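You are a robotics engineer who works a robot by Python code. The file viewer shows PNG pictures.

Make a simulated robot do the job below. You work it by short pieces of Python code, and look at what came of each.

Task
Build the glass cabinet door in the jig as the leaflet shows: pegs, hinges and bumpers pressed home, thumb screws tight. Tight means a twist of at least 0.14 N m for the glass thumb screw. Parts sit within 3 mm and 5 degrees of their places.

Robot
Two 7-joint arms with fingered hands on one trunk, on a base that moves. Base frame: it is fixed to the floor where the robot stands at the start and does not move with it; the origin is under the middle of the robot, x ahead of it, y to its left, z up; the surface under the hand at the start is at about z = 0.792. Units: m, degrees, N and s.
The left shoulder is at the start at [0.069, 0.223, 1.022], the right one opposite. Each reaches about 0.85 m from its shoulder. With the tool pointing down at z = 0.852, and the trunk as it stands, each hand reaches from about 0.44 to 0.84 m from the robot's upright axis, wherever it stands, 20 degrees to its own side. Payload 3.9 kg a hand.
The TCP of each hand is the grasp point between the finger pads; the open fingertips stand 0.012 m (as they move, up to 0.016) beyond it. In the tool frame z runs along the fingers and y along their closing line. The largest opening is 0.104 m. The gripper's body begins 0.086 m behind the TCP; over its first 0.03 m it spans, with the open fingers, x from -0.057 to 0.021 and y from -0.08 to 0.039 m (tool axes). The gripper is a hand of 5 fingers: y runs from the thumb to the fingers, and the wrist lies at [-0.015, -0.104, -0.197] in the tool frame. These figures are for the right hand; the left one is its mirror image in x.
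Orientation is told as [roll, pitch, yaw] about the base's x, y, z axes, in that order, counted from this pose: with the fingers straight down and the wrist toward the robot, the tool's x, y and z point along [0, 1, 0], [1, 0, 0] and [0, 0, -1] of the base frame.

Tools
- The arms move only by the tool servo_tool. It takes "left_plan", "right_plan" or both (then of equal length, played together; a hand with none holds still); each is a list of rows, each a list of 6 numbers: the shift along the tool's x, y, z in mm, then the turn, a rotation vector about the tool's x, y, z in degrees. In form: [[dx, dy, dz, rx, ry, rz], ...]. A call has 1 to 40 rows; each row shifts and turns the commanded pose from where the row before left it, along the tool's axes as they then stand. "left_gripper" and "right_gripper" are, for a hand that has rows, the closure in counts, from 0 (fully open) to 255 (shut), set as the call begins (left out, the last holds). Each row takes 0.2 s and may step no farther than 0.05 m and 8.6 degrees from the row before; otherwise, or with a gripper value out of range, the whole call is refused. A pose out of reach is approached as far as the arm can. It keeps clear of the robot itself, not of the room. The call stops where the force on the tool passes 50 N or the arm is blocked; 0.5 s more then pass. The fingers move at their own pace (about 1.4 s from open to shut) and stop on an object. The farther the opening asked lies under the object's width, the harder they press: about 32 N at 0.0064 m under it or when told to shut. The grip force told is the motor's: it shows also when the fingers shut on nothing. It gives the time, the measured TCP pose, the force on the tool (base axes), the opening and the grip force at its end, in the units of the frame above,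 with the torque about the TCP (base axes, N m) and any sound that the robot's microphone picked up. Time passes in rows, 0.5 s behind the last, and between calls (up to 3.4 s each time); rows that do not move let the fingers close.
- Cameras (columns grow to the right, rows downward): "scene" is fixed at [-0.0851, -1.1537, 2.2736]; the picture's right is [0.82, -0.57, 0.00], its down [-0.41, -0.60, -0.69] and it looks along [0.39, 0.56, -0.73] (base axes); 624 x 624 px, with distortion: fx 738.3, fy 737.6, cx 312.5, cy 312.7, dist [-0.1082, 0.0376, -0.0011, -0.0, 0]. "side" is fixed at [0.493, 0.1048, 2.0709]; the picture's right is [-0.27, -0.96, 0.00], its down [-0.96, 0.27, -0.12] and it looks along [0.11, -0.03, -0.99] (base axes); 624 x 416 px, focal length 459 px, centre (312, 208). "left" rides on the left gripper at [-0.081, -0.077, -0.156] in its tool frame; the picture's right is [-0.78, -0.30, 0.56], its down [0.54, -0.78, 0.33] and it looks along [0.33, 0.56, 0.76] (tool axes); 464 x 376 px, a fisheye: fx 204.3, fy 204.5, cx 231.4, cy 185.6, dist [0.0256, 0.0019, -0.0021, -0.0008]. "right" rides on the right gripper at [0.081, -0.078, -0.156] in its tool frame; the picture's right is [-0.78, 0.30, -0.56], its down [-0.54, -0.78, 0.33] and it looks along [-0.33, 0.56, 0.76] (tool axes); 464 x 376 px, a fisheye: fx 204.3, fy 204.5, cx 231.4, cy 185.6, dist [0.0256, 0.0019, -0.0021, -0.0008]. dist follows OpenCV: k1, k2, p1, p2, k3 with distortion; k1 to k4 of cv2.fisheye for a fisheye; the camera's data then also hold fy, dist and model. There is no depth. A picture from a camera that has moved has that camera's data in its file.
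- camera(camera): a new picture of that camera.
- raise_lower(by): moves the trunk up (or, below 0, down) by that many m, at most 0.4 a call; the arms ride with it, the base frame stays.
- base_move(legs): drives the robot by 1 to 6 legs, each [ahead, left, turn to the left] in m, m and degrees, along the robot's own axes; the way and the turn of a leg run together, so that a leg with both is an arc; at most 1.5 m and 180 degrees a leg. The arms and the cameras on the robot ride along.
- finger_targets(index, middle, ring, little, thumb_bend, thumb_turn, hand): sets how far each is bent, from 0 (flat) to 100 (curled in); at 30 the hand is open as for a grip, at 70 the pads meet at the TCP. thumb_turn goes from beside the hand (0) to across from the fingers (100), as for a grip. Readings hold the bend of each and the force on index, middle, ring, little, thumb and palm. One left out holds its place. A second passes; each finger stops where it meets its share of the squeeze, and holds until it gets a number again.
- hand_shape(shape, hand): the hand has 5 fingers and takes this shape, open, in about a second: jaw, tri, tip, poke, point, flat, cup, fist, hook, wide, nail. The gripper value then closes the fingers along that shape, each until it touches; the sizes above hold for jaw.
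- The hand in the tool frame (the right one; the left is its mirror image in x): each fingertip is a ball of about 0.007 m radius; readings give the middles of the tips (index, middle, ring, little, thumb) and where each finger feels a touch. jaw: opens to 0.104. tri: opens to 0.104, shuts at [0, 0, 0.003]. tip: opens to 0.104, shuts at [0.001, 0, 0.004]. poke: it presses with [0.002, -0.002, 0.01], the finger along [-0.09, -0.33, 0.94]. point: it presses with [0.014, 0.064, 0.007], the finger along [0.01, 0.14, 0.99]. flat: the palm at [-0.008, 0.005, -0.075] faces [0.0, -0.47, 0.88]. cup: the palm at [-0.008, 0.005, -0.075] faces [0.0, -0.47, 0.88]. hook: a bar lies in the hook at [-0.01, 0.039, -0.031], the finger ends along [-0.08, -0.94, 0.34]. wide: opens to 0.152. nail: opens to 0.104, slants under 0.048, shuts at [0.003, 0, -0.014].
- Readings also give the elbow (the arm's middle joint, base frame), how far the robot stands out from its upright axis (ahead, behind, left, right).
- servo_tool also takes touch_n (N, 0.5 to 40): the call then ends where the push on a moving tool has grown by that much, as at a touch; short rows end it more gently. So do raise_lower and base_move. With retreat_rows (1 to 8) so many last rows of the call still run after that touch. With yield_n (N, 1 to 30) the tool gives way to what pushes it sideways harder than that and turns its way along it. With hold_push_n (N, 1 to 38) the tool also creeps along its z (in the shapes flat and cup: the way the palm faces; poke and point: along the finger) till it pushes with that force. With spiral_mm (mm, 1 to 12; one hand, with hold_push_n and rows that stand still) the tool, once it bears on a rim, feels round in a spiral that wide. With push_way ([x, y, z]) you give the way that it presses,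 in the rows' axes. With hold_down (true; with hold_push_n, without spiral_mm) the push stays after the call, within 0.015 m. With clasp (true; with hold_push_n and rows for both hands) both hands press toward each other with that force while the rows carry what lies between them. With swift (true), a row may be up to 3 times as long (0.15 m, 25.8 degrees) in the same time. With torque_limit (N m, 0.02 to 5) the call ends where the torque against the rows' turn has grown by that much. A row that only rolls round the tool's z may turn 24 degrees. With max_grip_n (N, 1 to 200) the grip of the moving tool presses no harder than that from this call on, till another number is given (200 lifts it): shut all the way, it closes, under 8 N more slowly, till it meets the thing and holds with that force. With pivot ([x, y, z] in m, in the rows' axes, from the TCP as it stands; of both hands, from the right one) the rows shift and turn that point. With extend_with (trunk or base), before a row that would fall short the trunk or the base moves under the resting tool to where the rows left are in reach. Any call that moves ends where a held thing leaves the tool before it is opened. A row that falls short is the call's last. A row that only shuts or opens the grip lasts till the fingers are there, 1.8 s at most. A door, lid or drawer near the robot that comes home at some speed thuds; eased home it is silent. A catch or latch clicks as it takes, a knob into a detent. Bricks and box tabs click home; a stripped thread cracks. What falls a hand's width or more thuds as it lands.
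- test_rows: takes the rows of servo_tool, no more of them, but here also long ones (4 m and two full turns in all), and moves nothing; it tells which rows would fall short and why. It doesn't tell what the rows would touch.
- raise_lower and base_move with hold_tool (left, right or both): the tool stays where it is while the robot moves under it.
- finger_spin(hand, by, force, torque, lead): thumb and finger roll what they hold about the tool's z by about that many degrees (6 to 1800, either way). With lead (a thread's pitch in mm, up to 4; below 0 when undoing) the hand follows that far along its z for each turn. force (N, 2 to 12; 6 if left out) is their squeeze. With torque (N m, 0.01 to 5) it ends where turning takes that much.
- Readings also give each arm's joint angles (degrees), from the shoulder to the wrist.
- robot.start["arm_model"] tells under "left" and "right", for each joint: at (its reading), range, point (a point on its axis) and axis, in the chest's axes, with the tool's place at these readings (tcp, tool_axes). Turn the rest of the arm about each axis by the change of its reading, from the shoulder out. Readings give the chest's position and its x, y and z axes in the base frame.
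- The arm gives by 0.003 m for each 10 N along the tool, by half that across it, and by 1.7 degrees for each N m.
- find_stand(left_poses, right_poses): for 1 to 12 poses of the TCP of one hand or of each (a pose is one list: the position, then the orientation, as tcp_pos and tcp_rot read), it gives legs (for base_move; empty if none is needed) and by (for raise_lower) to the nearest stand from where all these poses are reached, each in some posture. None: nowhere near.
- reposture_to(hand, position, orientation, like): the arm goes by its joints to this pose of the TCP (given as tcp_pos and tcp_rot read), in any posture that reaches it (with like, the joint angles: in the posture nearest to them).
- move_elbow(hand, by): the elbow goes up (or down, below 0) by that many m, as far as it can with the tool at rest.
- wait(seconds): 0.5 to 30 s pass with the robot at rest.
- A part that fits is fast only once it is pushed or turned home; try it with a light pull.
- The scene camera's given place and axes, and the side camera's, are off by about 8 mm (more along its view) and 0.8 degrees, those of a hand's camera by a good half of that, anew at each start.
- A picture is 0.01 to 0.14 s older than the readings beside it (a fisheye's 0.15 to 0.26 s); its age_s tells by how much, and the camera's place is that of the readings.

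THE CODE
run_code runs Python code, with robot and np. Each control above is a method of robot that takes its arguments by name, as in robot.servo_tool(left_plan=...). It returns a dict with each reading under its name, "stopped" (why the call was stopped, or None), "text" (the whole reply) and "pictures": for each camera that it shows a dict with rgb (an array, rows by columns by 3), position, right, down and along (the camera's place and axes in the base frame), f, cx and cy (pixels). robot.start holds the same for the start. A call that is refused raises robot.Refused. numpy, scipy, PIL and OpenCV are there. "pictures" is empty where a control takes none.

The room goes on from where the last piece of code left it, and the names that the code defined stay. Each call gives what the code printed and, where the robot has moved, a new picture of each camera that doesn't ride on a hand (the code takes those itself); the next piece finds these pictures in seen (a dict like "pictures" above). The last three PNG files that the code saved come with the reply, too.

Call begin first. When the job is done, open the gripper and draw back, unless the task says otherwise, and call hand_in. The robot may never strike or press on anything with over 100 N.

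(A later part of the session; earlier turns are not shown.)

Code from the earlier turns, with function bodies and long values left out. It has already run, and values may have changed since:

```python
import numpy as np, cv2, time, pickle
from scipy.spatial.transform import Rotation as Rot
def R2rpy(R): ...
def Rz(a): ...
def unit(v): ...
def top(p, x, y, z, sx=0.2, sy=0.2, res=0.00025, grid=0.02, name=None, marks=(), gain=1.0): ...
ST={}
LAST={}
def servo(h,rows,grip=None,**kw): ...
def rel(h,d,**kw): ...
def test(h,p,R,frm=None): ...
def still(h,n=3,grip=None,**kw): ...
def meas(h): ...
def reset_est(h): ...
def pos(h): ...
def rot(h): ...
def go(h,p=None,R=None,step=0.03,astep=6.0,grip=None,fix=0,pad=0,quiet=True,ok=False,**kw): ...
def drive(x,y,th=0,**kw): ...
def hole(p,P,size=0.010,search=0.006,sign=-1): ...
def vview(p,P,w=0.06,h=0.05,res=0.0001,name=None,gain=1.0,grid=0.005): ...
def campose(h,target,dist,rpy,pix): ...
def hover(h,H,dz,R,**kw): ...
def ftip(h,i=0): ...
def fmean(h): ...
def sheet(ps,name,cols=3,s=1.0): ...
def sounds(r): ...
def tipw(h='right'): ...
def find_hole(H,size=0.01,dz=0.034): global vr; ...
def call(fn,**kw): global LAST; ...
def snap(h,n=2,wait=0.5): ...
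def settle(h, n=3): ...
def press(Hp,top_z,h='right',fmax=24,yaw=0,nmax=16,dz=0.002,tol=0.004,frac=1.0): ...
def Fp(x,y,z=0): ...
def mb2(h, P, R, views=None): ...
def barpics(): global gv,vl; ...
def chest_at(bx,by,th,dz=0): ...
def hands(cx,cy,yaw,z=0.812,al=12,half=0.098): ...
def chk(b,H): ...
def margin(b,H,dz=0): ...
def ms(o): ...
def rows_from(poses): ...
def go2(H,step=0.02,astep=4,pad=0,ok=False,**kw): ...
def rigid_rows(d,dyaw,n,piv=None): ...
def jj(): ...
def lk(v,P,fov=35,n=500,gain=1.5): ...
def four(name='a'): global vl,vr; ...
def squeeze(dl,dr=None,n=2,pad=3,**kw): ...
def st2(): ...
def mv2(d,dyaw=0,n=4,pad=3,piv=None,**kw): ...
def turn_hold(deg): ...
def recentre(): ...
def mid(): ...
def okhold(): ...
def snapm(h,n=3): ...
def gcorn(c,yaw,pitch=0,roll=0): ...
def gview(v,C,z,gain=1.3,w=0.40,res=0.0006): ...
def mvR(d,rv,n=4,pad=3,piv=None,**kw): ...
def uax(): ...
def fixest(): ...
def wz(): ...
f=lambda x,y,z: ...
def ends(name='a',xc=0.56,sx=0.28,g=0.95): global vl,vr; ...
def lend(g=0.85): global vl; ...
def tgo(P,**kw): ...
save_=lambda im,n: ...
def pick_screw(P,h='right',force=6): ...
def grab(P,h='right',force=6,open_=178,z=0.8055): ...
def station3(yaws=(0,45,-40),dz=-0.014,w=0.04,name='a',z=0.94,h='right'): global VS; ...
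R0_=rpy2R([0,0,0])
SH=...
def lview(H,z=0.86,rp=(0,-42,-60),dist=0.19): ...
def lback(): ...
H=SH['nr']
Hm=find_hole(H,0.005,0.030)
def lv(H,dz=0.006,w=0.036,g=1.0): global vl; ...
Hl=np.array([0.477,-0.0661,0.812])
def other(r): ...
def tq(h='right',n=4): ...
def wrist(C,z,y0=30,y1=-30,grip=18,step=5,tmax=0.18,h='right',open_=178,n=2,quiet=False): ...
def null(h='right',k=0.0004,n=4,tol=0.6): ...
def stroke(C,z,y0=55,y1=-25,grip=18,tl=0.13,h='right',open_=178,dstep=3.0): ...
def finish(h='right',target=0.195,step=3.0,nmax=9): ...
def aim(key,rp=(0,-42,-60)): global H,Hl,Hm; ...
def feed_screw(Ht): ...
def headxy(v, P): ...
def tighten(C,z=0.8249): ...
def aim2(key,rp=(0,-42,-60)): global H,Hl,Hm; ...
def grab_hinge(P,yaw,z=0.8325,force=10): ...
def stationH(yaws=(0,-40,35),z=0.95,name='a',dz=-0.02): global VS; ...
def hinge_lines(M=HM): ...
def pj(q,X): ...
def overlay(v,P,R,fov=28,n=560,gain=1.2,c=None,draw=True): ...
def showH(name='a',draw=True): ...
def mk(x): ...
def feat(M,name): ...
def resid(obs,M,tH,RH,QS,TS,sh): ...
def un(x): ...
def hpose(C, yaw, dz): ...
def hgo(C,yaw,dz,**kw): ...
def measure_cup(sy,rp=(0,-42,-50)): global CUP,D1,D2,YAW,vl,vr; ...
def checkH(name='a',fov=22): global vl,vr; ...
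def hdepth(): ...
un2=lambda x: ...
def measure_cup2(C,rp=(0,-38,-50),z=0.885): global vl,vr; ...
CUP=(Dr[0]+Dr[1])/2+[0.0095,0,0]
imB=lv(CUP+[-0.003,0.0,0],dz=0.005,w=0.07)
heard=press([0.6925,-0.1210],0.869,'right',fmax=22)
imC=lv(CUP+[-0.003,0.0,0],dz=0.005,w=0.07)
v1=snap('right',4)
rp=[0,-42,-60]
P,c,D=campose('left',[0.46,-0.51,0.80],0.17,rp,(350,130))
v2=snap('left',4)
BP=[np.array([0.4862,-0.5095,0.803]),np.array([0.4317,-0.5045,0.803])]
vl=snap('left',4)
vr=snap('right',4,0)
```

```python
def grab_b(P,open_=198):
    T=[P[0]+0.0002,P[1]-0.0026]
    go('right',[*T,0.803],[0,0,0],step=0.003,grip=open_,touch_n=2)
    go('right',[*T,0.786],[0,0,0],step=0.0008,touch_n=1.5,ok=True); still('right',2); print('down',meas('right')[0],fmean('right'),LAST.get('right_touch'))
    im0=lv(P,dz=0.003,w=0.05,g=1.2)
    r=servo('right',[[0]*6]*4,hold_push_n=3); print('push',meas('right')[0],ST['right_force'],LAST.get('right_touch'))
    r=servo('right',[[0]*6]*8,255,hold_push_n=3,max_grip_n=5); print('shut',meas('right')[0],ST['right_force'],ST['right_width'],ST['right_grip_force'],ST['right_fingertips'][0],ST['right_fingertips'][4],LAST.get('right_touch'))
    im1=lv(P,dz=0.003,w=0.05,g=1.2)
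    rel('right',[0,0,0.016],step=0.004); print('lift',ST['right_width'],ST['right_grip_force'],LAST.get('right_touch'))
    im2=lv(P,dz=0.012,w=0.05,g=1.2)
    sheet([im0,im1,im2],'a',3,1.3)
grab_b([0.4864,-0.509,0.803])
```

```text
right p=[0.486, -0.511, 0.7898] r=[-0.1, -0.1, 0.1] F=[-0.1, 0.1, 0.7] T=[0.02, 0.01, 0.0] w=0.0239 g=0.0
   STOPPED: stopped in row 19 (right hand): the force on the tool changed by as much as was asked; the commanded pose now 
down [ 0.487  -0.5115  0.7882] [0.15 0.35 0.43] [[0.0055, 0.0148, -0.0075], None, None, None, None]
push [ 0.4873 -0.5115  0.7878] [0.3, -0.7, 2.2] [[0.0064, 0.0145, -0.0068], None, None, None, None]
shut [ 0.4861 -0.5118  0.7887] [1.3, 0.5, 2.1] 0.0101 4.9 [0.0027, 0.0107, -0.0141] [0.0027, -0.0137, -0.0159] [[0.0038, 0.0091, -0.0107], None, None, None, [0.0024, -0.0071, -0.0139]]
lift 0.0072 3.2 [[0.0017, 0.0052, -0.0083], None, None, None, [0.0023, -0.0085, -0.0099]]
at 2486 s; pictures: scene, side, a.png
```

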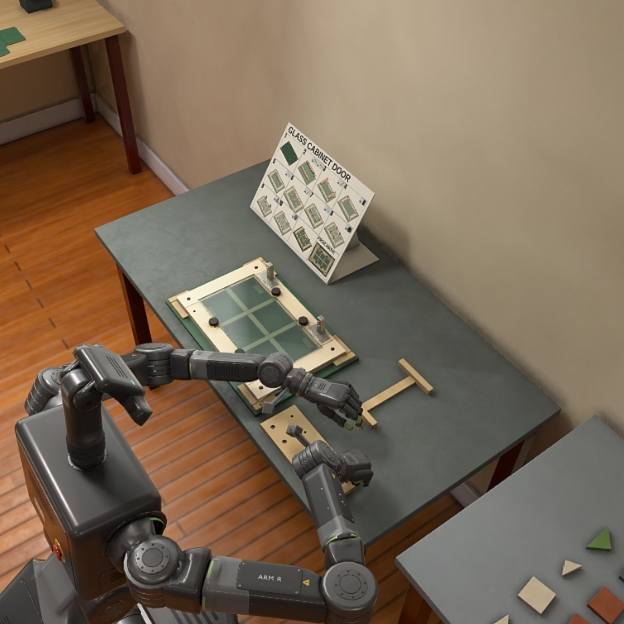

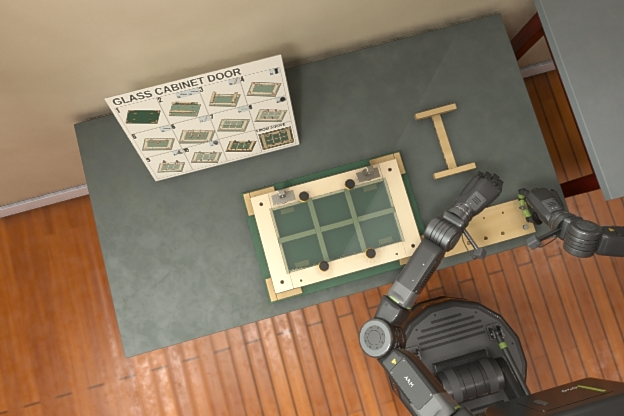

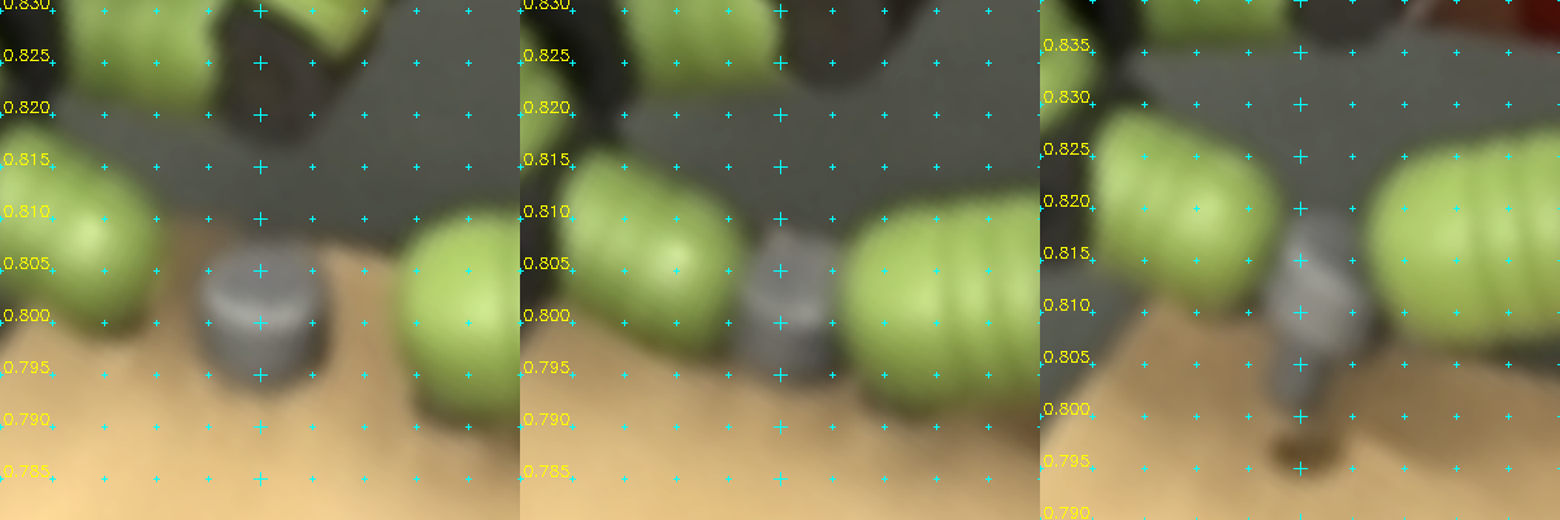

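```python
vl=snap('left',4,0); vr=snap('right',4,0); T=pos('right'); print(T,ST['right_width'],ST['right_grip_force'],ST['right_fingertips'][0],ST['right_fingertips'][4])
sheet([vview(vl,[0.4864,-0.509,0.810],0.04,0.04,res=0.00007,gain=1.3),vview(vr,[0.4864,-0.509,0.810],0.04,0.04,res=0.00007,gain=1.6)],'a',2,1.2)
print(vl['position'],vr['position'])
```

```text
[ 0.4862 -0.5117  0.8039] 0.0072 2.7 [0.0042, 0.01, -0.013] [0.0036, -0.0135, -0.0141]
[ 0.4218 -0.3336  0.9143] [ 0.4049 -0.4354  0.9573]
at 2486 s; pictures: a.png
```

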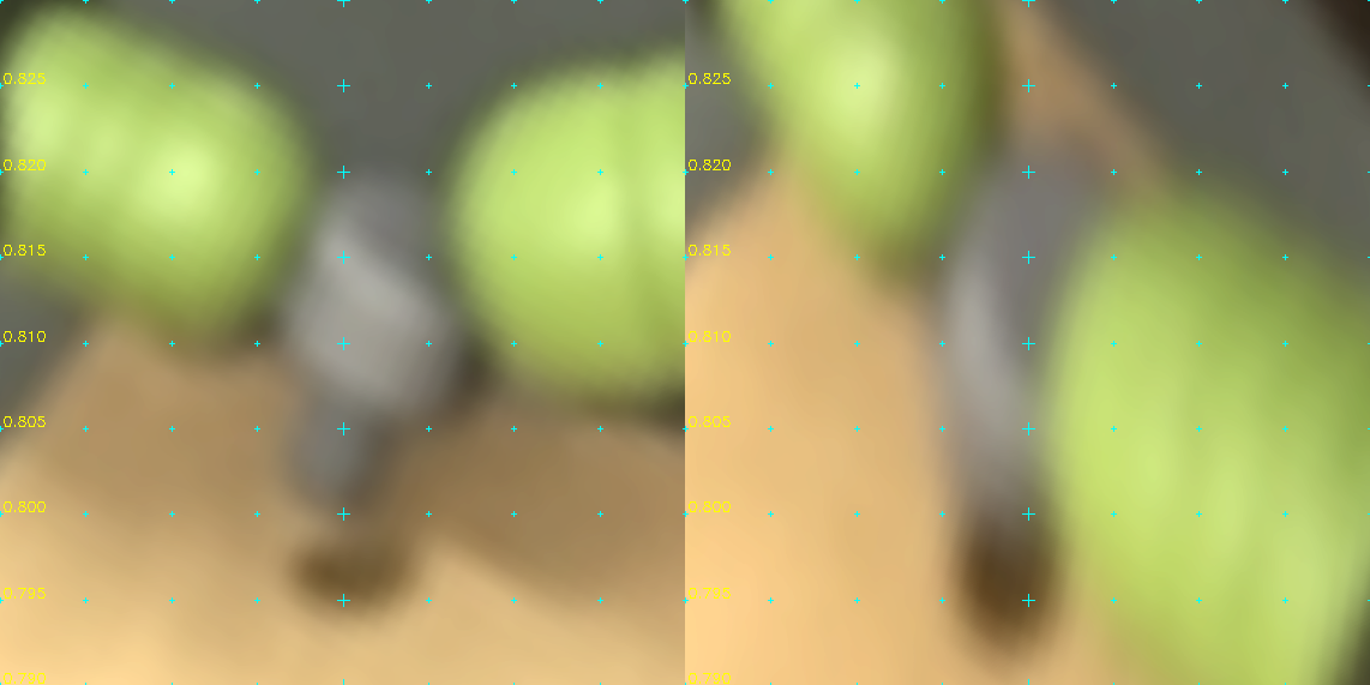

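```python
rel('right',[-0.0009,-0.0002,-0.002],step=0.0007)
ims=[lv([0.4864,-0.509,0.803],dz=0.003,w=0.04,g=1.2)]
r=go('right',pos('right')+[0,0,-0.0035],None,step=0.0005,touch_n=1.2,ok=True); ims.append(lv([0.4864,-0.509,0.803],dz=0.003,w=0.04,g=1.2)); print(meas('right')[0],fmean('right'),ST['right_width'])
sheet(ims,'a',2,1.5)
```

```text
[ 0.4868 -0.5121  0.7966] [-0.37  0.08 -0.1 ] 0.0072
at 2490 s; pictures: scene, side, a.png
```

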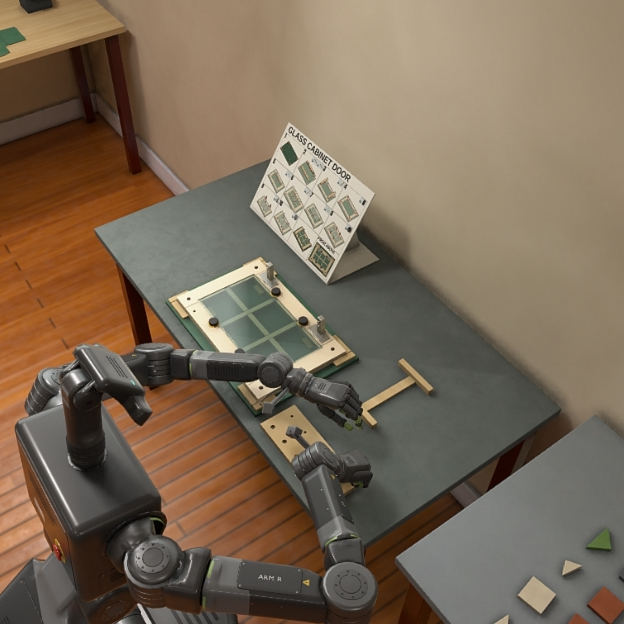

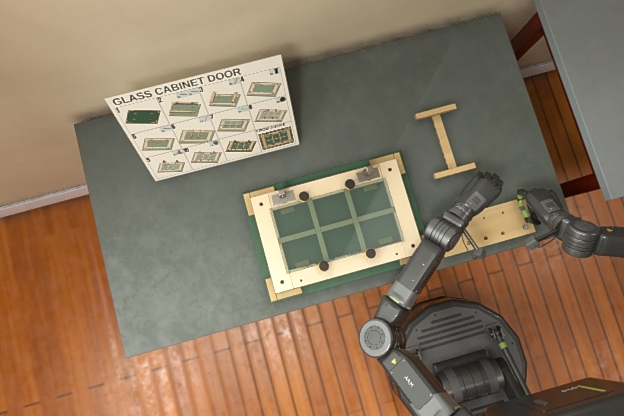

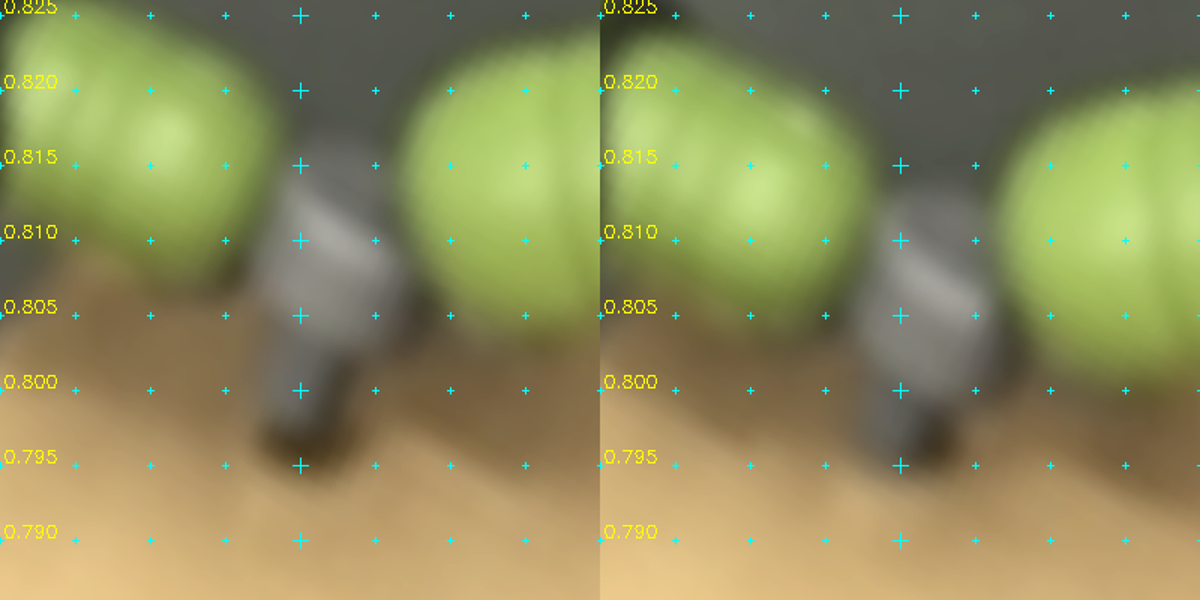

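```python
Pb=[0.4864,-0.509,0.803]
r=go('right',pos('right')+[0.0012,0,-0.004],None,step=0.0005,touch_n=1.5,ok=True,pad=2); ims=[lv(Pb,dz=0.003,w=0.04,g=1.2)]; print(meas('right')[0],fmean('right'),ST['right_width'],LAST.get('right_touch'))
sheet(ims,'a',1,1.5)
```

```text
right p=[0.4862, -0.5119, 0.796] r=[-0.1, -0.1, 0.0] F=[-0.1, -0.6, 0.2] T=[0.01, 0.02, -0.03] w=0.0073 g=3.3
   STOPPED: stopped in row 10 (right hand): the force on the tool changed by as much as was asked; the commanded pose now 
[ 0.4862 -0.512   0.796 ] [-0.26 -0.44 -0.23] 0.0073 [[0.0027, 0.0053, -0.0089], None, None, None, [0.0034, -0.0091, -0.0089]]
at 2492 s; pictures: scene, side, a.png
```

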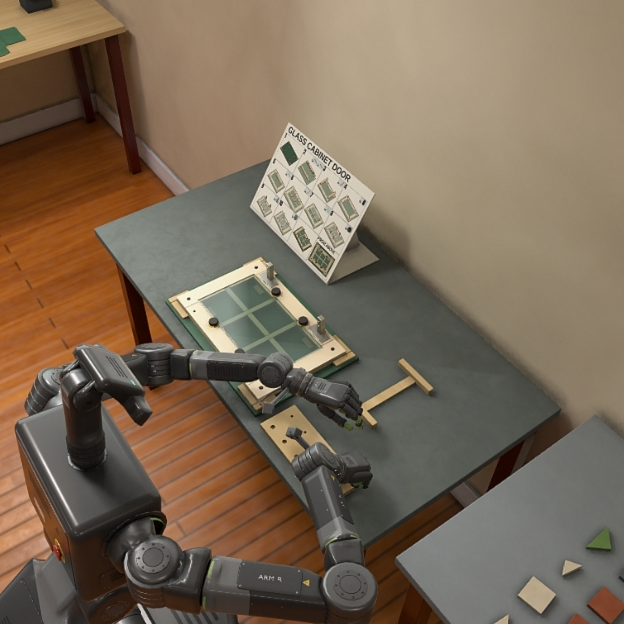

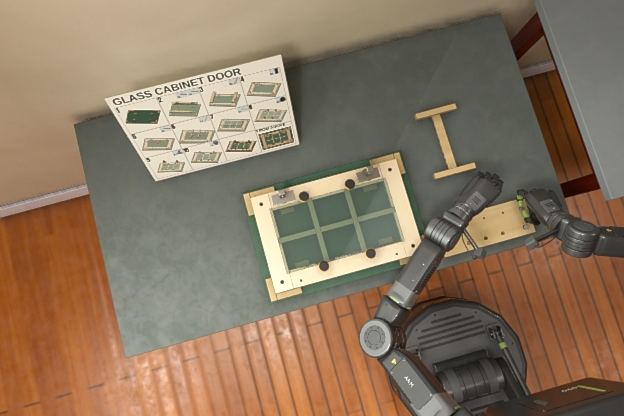

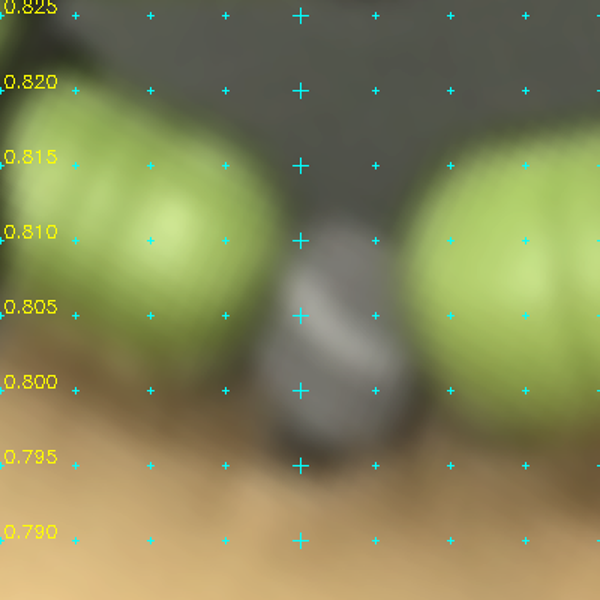

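```python
still('right',4,grip=205); print(sounds(LAST))
ims=[lv(Pb,dz=0.003,w=0.04,g=1.2)]
rel('right',[0,0,0.02],step=0.004); settle('right',2); vr=snap('right',3)
ims+=[lv(Pb,dz=0.003,w=0.04,g=1.2),top(vr,Pb[0],Pb[1],0.803,0.04,0.04,res=0.0001,grid=0.005,gain=1.4)]
sheet(ims,'a',3,1.3)
```

```text
[]
at 2498 s; pictures: scene, side, a.png
```

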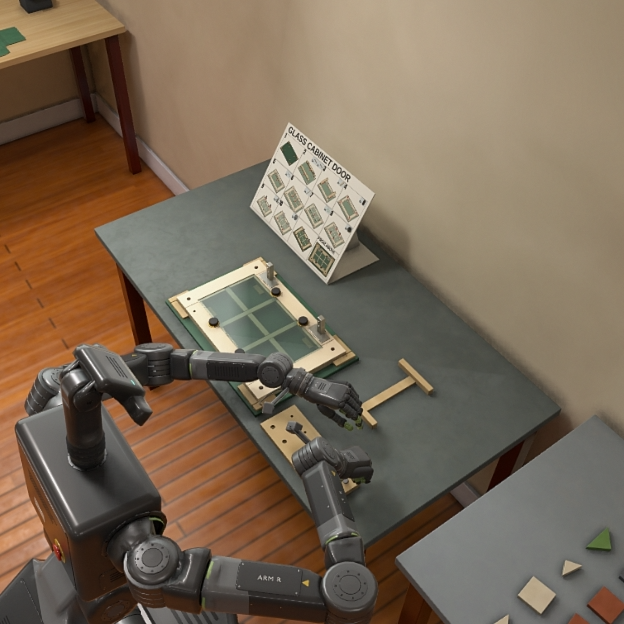

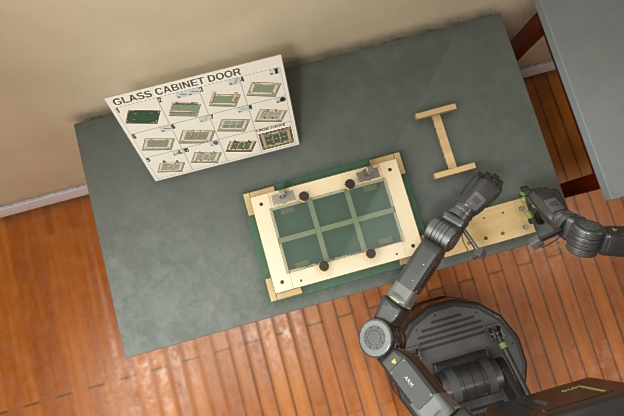

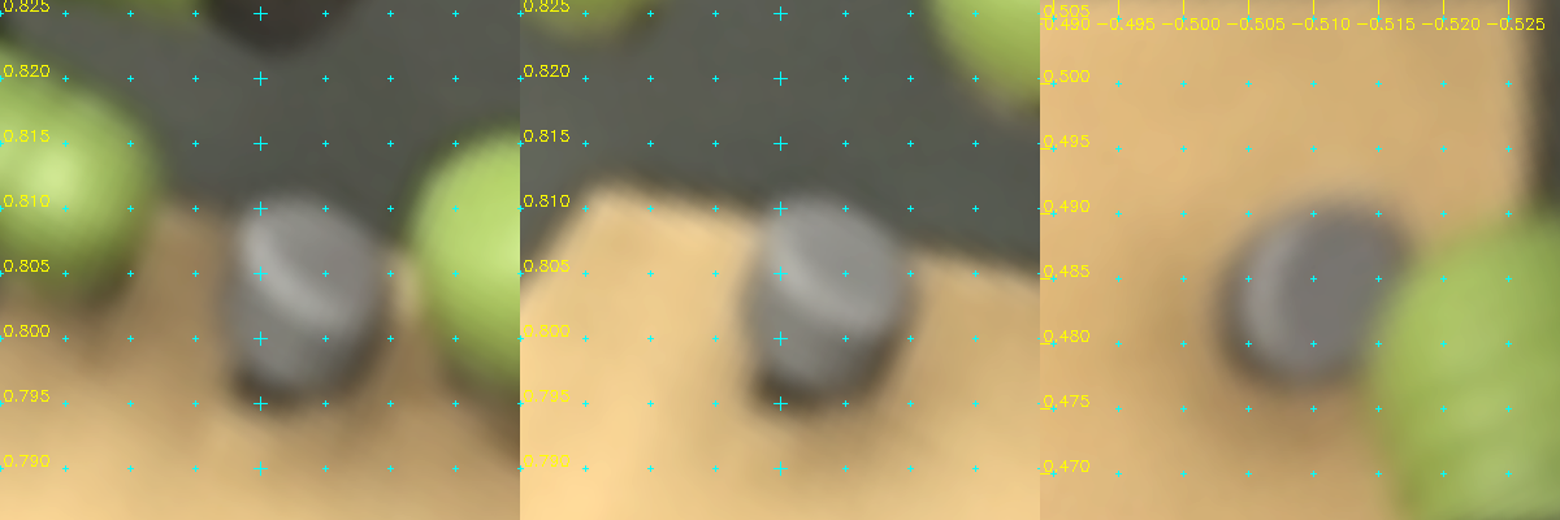

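```python
go('left',pos('left')+[0,0.02,0.0],None)
rel('right',[0,0,0.03]); print(test('right',[0.4866,-0.5081,0.80],[0,-3,90]))
go('right',[0.4866,-0.5081,0.85],[0,-3,90],grip=203,touch_n=5); jj()
go('right',[0.4866,-0.5081,0.803],[0,-3,90],step=0.006,touch_n=2); settle('right',2)
print(ST['right_width'],ST['right_fingertips'][0],ST['right_fingertips'][4],ftip('right',0),ftip('right',4))
vr=snap('right',3)
sheet([lv(Pb,dz=0.008,w=0.04,g=1.2),top(vr,Pb[0],Pb[1],0.8063,0.04,0.04,res=0.0001,grid=0.005,gain=1.4)],'a',2,1.5)
```

```text
every row is in reach
right fingertips at the last pose, as now bent (base frame): [[0.484, -0.492, 0.813], [0.496, -0.515, 0.846], [0.512, -0.518, 0.854], [0.523, -0.519, 0.861], [0.485, -0.528, 0.813]]
left [61.0, 24.5, -54.9, 85.0, 86.4, -26.2, -32.7] el [0.2569, -0.0145, 0.8802]
right [92.5, 44.8, -83.6, 84.4, 118.2, -67.3, -57.4] el [0.2544, -0.7949, 1.0348]
chest [-0.0289, -0.3566, 1.0665] base [-0.0478 -0.3568 -0.1   ]
0.02 [0.0033, 0.017, -0.0129] [0.0036, -0.019, -0.0148] [ 0.4836 -0.4905  0.8162] [ 0.4834 -0.5266  0.8162]
at 2507 s; pictures: scene, side, a.png
```

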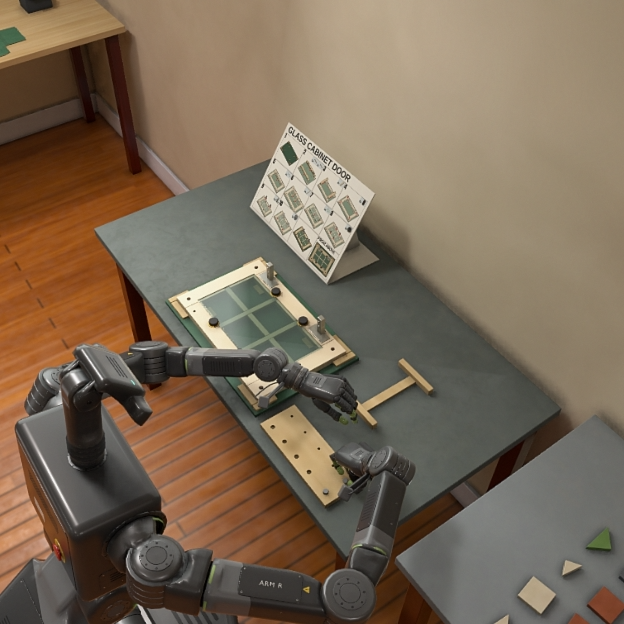

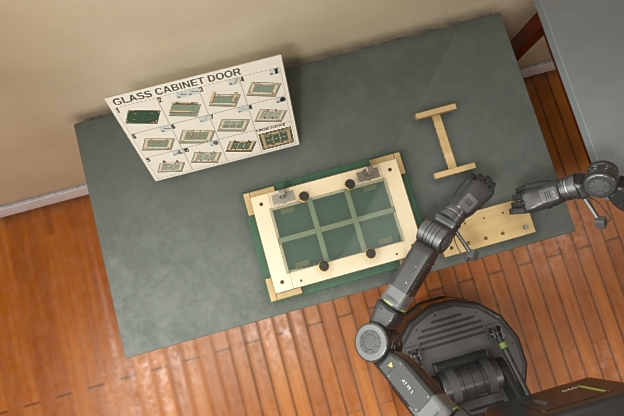

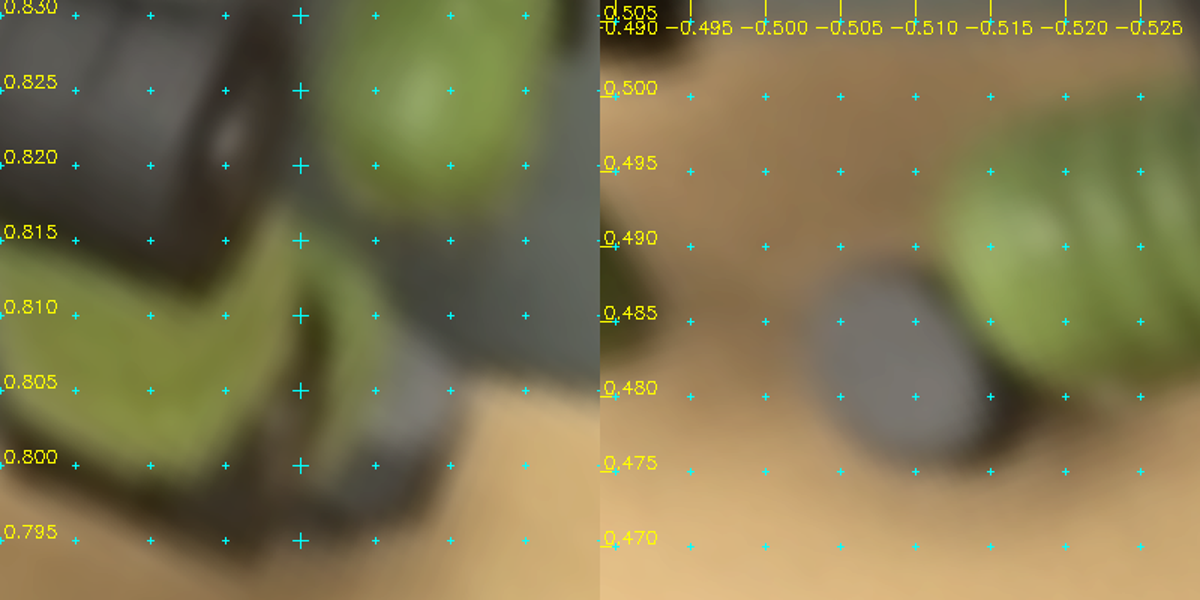

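```python
r=go('right',[0.4864,-0.5087,0.787],[0,-3,90],step=0.0008,touch_n=1.3,ok=True); still('right',2); print('down',meas('right')[0],fmean('right'),LAST.get('right_touch'),ftip('right',0),ftip('right',4))
if fmean('right')[2]>1.3: rel('right',[0,0,0.0004],step=0.0004)
still('right',5,grip=255,max_grip_n=5); print('shut',meas('right')[0],fmean('right'),ST['right_width'],ST['right_grip_force'],ST['right_fingertips'][0],ST['right_fingertips'][4],LAST.get('right_touch'))
vr=snap('right',3); ims=[vview(vr,pos('right')+[-0.003,0,0.012],0.04,0.04,res=0.0001,gain=1.5)]
rel('right',[-0.0005,0,0.003],step=0.0005,pad=2); print('lift',fmean('right'),ST['right_width'],ST['right_grip_force'],LAST.get('right_touch'))
vr=snap('right',3); ims+=[vview(vr,pos('right')+[-0.003,0,0.012],0.04,0.04,res=0.0001,gain=1.5),lv(Pb,dz=0.006,w=0.04,g=1.2)]
sheet(ims,'a',3,1.3)
```

```text
right p=[0.4872, -0.5088, 0.789] r=[-0.2, -2.9, 90.2] F=[-0.7, 0.9, 1.2] T=[0.0, 0.01, -0.02] w=0.02 g=0.2
   STOPPED: stopped in row 17 (right hand): the force on the tool changed by as much as was asked; the commanded pose now 
down [ 0.4872 -0.5087  0.789 ] [-0.32 -0.18  0.87] [None, None, None, None, [0.0023, -0.0188, -0.008]] [ 0.4838 -0.4924  0.8027] [ 0.4853 -0.5272  0.803 ]
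shut [ 0.4874 -0.5086  0.7891] [0.06 0.36 0.29] 0.0079 5.1 [0.0043, 0.01, -0.0123] [0.0032, -0.0131, -0.0152] [[0.0029, 0.0057, -0.0132], None, None, None, [0.0032, -0.0078, -0.0145]]
lift [ 0.52 -0.09  0.18] 0.0078 5.2 [[0.0045, 0.0052, -0.0126], None, None, None, [0.004, -0.0082, -0.0145]]
at 2518 s; pictures: scene, side, a.png
```

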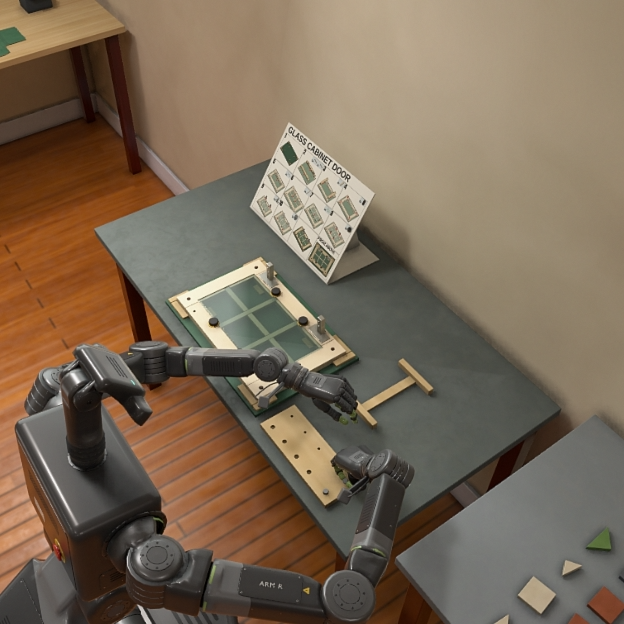

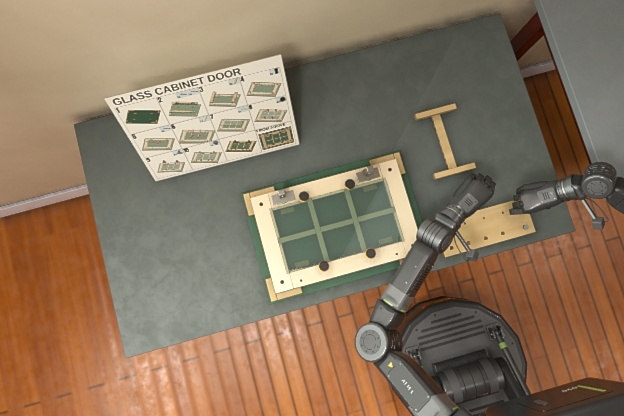

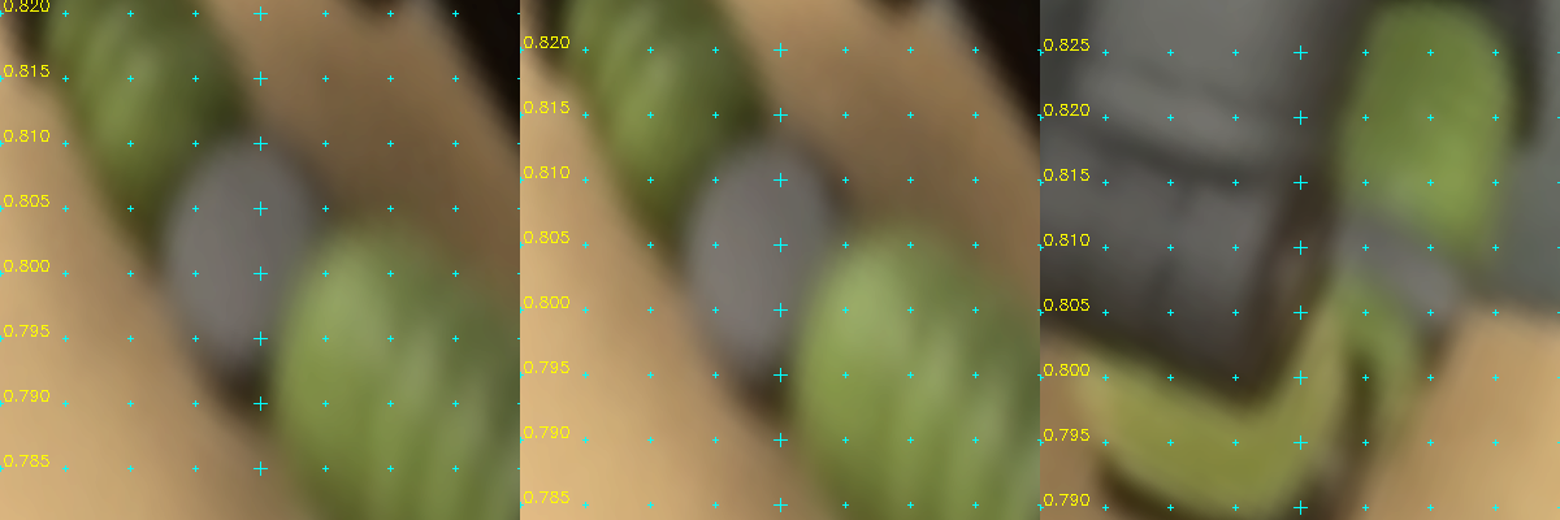

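```python
rel('right',[0.0005,0,-0.0022],step=0.0005,pad=2); print(fmean('right'),meas('right')[0])
for i in range(4):
    rel('right',[0.001,0,0],step=0.0005,pad=3); print(fmean('right'),meas('right')[0],ST['right_width'],LAST.get('right_touch'))
    if abs(fmean('right')[0])>2.5: break
ims=[lv(Pb,dz=0.004,w=0.04,g=1.2)]
rel('right',[0,0,0.012],step=0.001,pad=2); print(fmean('right'),ST['right_width'],LAST.get('right_touch'))
rel('right',[0,0,0.02],step=0.005)
go('right',None,[0,0,20],astep=5); print(ST['right_width'],LAST.get('right_touch'))
vl=snap('left',3); vr=snap('right',3,0); c=pos('right')+rot('right')@np.array([0.0035,-0.0012,-0.010])
ims+=[vview(vl,c,0.04,0.04,res=0.0001,gain=1.3),vview(vr,c,0.04,0.04,res=0.0001,gain=1.5)]
sheet(ims,'a',3,1.3)
```

```text
[0.51 0.02 0.43] [ 0.4878 -0.5086  0.7899]
[-0.06  0.64  0.54] [ 0.4897 -0.5099  0.7896] 0.0078 [[0.0038, 0.0052, -0.0134], None, None, None, [0.0037, -0.0063, -0.015]]
[-1.02  1.27  0.15] [ 0.4893 -0.5098  0.7898] 0.0078 [[0.0041, 0.0048, -0.0123], None, None, None, [0.004, -0.008, -0.0151]]
[-1.01  0.86  0.73] [ 0.4909 -0.5087  0.7906] 0.0078 [[0.0044, 0.0046, -0.0131], None, None, None, [0.0044, -0.0072, -0.0147]]
[-1.58  0.74  0.76] [ 0.4923 -0.5093  0.7903] 0.0075 [[0.004, 0.0047, -0.0133], None, None, None, [0.004, -0.0063, -0.0156]]
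[-0.14  0.1  -0.1 ] 0.0076 [[0.0041, 0.0039, -0.0128], None, None, None, [0.0028, -0.0079, -0.015]]
0.0073 [[0.0042, 0.0049, -0.0133], None, None, None, [0.0029, -0.0074, -0.0147]]
at 2532 s; pictures: scene, side, a.png
```

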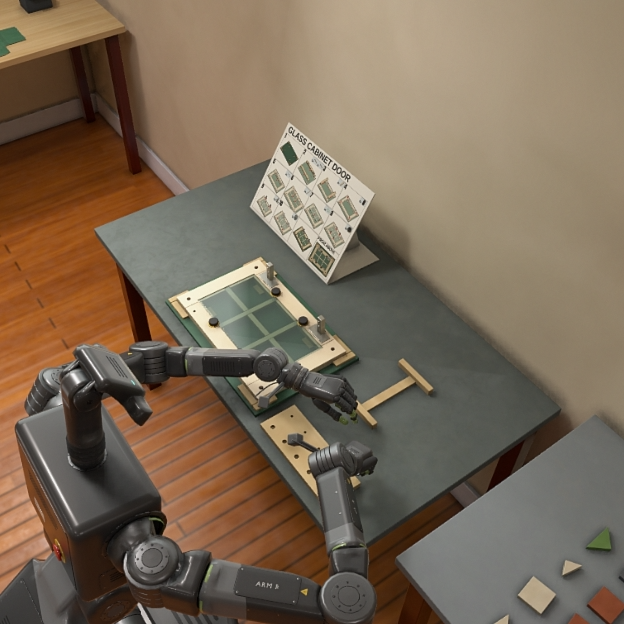

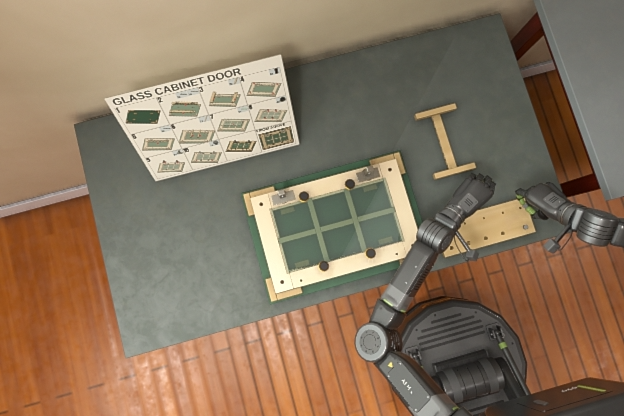

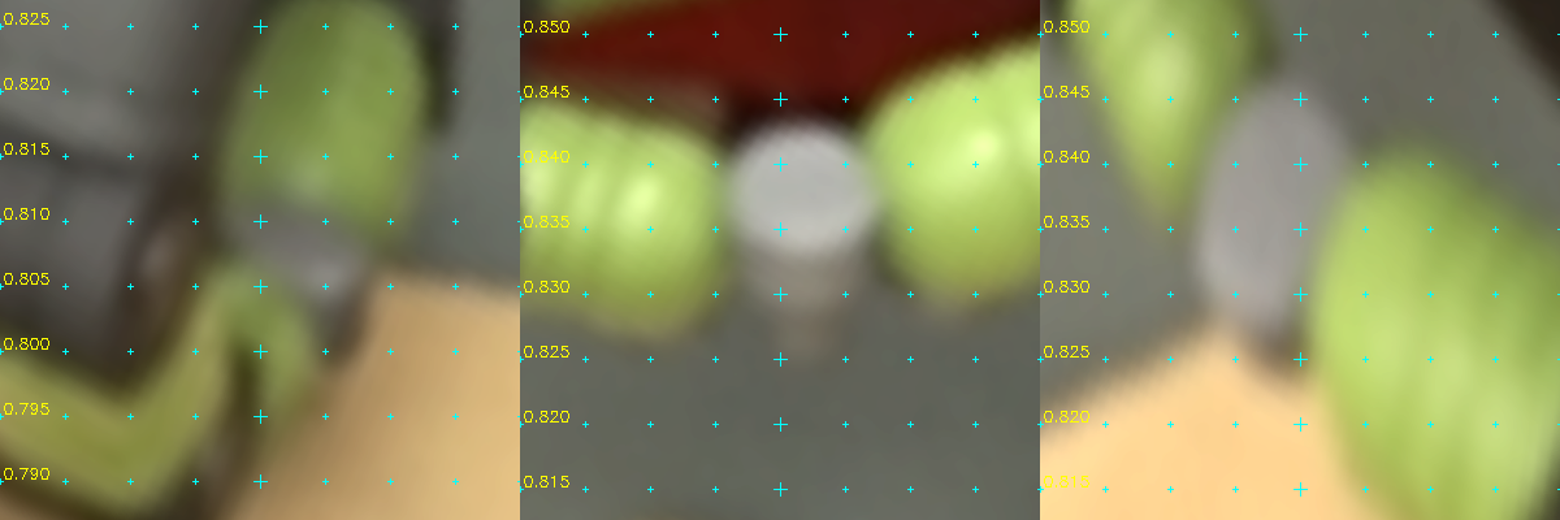

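```python
def stationB(yaws=(0,-45,45),C=(0.49,-0.47),z=0.862,name='a',Rb=None):
    global VS
    Rb=np.eye(3) if Rb is None else Rb
    rp=[0,-48,-60]; P,c,D=campose('left',[C[0],C[1],z+0.01],0.16,rp,(350,130))
    if np.linalg.norm(pos('left')-P)>0.004:
        go('left',P+[0,0.03,0.02],rp,touch_n=4); go('right',[C[0],C[1],z],Rb@R0_,step=0.012,astep=5,touch_n=4); go('left',P,rp,touch_n=4); settle('left',2)
    VS=[]; ims=[]
    for yw in yaws:
        go('right',[C[0],C[1],z],Rz(yw)@Rb@R0_,step=0.012,astep=5,touch_n=6)
        v=snap('left',4); T,Rt=pos('right').copy(),rot('right').copy(); VS.append((v,T,Rt,snap('right',3,0))); ims.append(vview(v,T+Rt@np.array([0.0035,-0.0012,-0.010]),0.032,0.032,res=0.00007,gain=1.4))
    go('right',None,Rb@R0_,astep=5); sheet(ims,name,len(ims),1.1); print(VS[0][0]['position'],ST['right_width'],LAST.get('right_touch'))
stationB()
```

```text
[ 0.4535 -0.3178  0.9034] 0.0077 [[0.0036, 0.005, -0.0126], None, None, None, [0.0024, -0.0071, -0.0148]]
at 2552 s; pictures: scene, side, a.png
```

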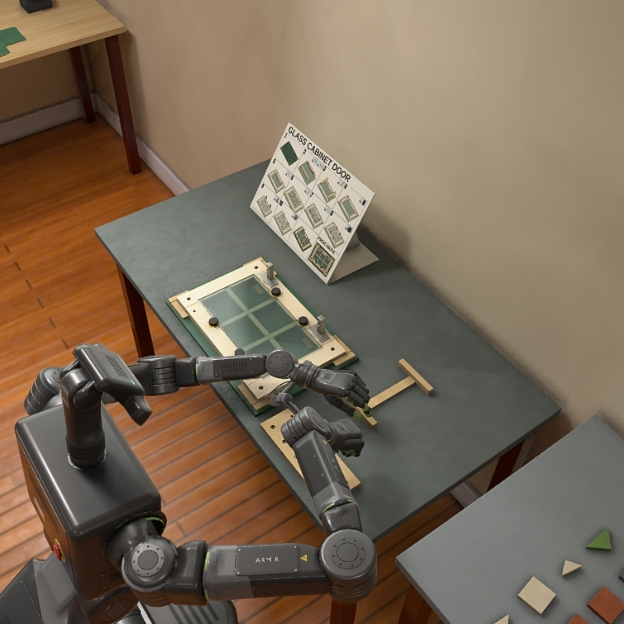

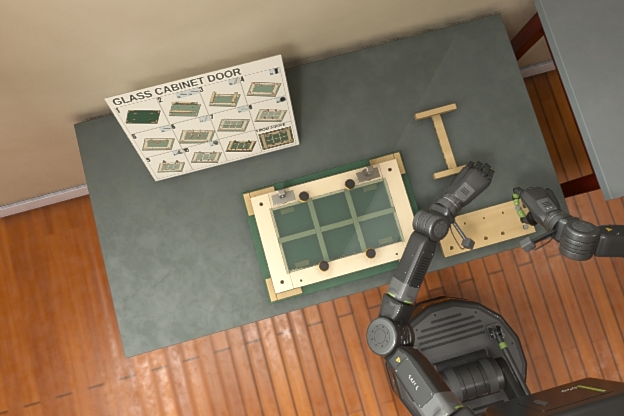

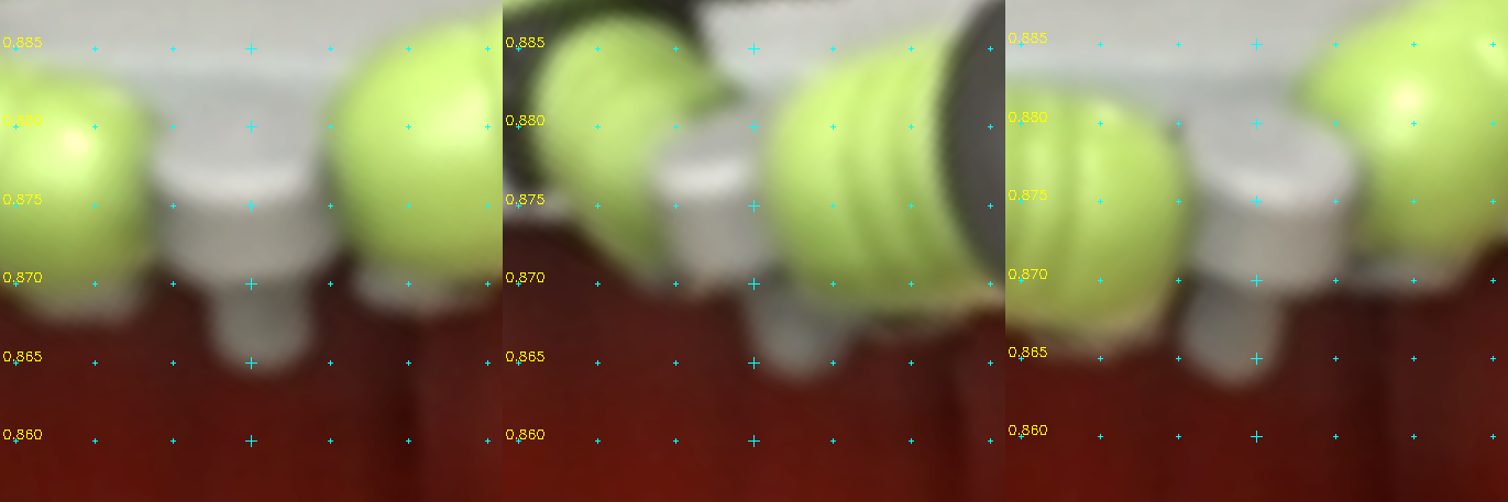

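```python
ax=unit(np.array([0.6,5.97,14.3])); vv=np.cross(ax,[0,0,1.]); Rb=Rot.from_rotvec(unit(vv)*np.arcsin(np.linalg.norm(vv))).as_matrix()
tipT=R0_.T@np.array([-0.0013,-0.0001,0.0018]); Ru=Rb@R0_; print(R2rpy(Ru))
def stationT(yaws=(0,-40,40),C=(0.49,-0.47),z=0.864,name='a'):
    global VS
    VS=[]; ims=[]
    for yw in yaws:
        R=Rz(yw)@Ru; go('right',np.array([C[0],C[1],z])-R@tipT,R,step=0.012,astep=5,touch_n=6)
        v=snap('left',4); T,Rt=pos('right').copy(),rot('right').copy(); VS.append((v,T,Rt,snap('right',3,0))); ims.append(vview(v,T+Rt@tipT+[0,0,0.007],0.032,0.032,res=0.00007,gain=1.4))
    go('right',np.array([C[0],C[1],z])-Ru@tipT,Ru,astep=5); sheet(ims,name,len(ims),1.1); print(ST['right_width'],LAST.get('right_touch'))
stationT()
```

```text
[22.6597 -2.2173 -0.4443]
0.0077 [[0.0042, 0.0054, -0.0136], None, None, None, [0.0037, -0.0079, -0.0141]]
at 2563 s; pictures: scene, side, a.png
```

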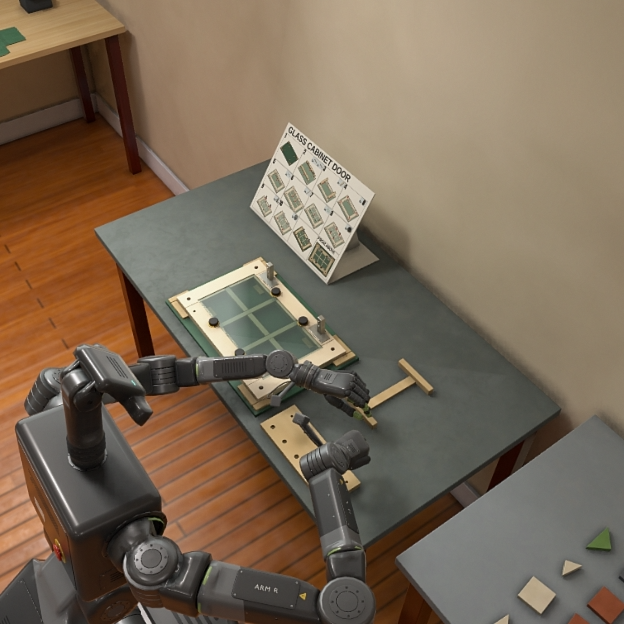

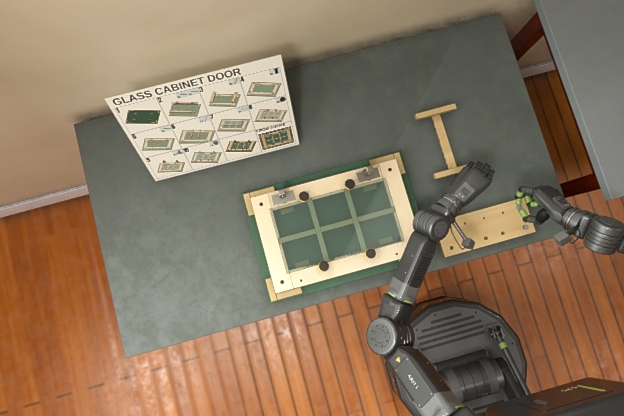

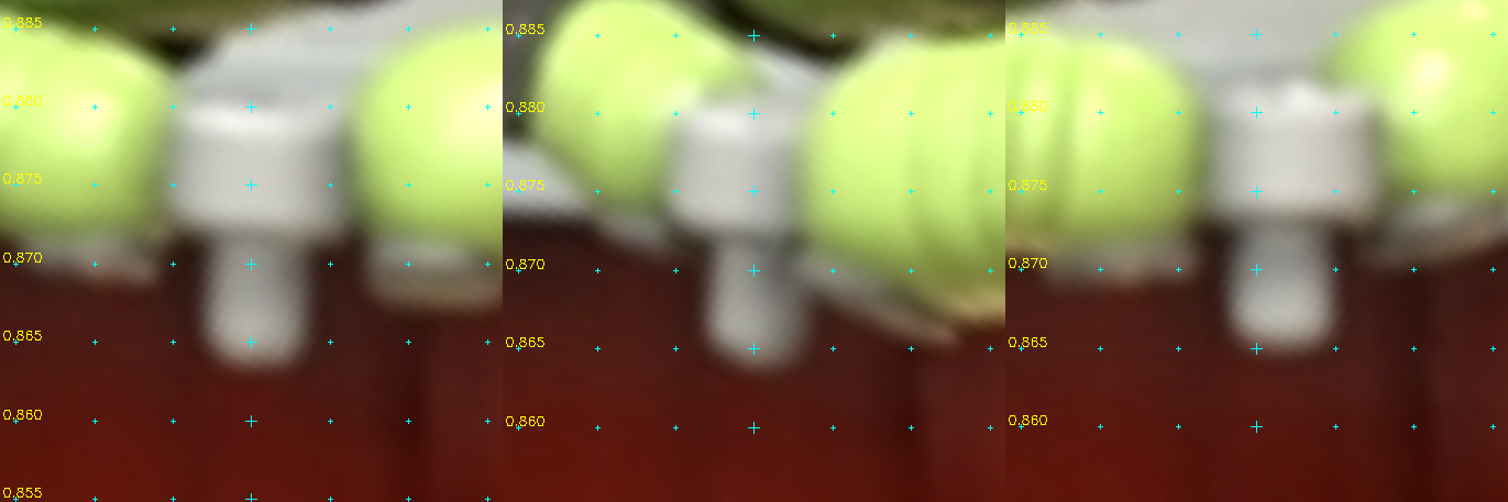

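```python
tipT=tipT+Ru.T@np.array([-0.0005,0.0004,-0.0003])
go('left',[0.52,-0.22,0.98],[0,-35,-50]); go('right',[0.47,-0.47,0.89],Ru)
drive(-0.06,-0.12)
SH['br']=Fp(-0.12,-0.135,0.02); SH['bl']=Fp(-0.12,0.135,0.02); print(SH['br'],SH['bl'])
def aim3(key,rp=(0,-42,-60),size=0.006):
    global H,Hm,Hl
    H=SH[key]; P,c,D=campose('left',H,0.17,list(rp),(350,130))
    go('left',[P[0],P[1]+0.06,0.96],list(rp))
    Hm=find_hole(H,size,0.025)
    lview(H,rp=rp,dist=0.17); settle('left',2)
    v=snap('left',4); Hl=hole(v,H,size,0.006); print('left sees hole',Hl)
    ims=[top(vr,H[0],H[1],0.812,0.04,0.04,res=0.0001,grid=0.005)]
    hover('right',H,0.010,Ru,step=0.005); hover('right',H,0.004,Ru,step=0.001,touch_n=2)
    ims.append(lv(Hl if Hl is not None else H,g=1.2)); sheet(ims,'a',2,1.5)
    d=H-vl['position']; d[2]=0; print('U',np.cross(unit(d),[0,0,1]),'tip',tipw('right'),ST['right_width'])
aim3('br')
```

```text
base [-0.0553 -0.12    0.    ] [-0.0415, -0.1193, 1.0683] None
[ 0.4568 -0.1341  0.812 ] [0.4563 0.1359 0.812 ]
hole None prior [ 0.4568 -0.1341  0.812 ]
left elbow [0.2174, 0.274, 0.8867]
left sees hole [ 0.4559 -0.1354  0.812 ]
U [-0.9733 -0.2294  0.    ] tip [ 0.4571 -0.1343  0.8161] 0.0077
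at 2583 s; pictures: scene, side, a.png
```

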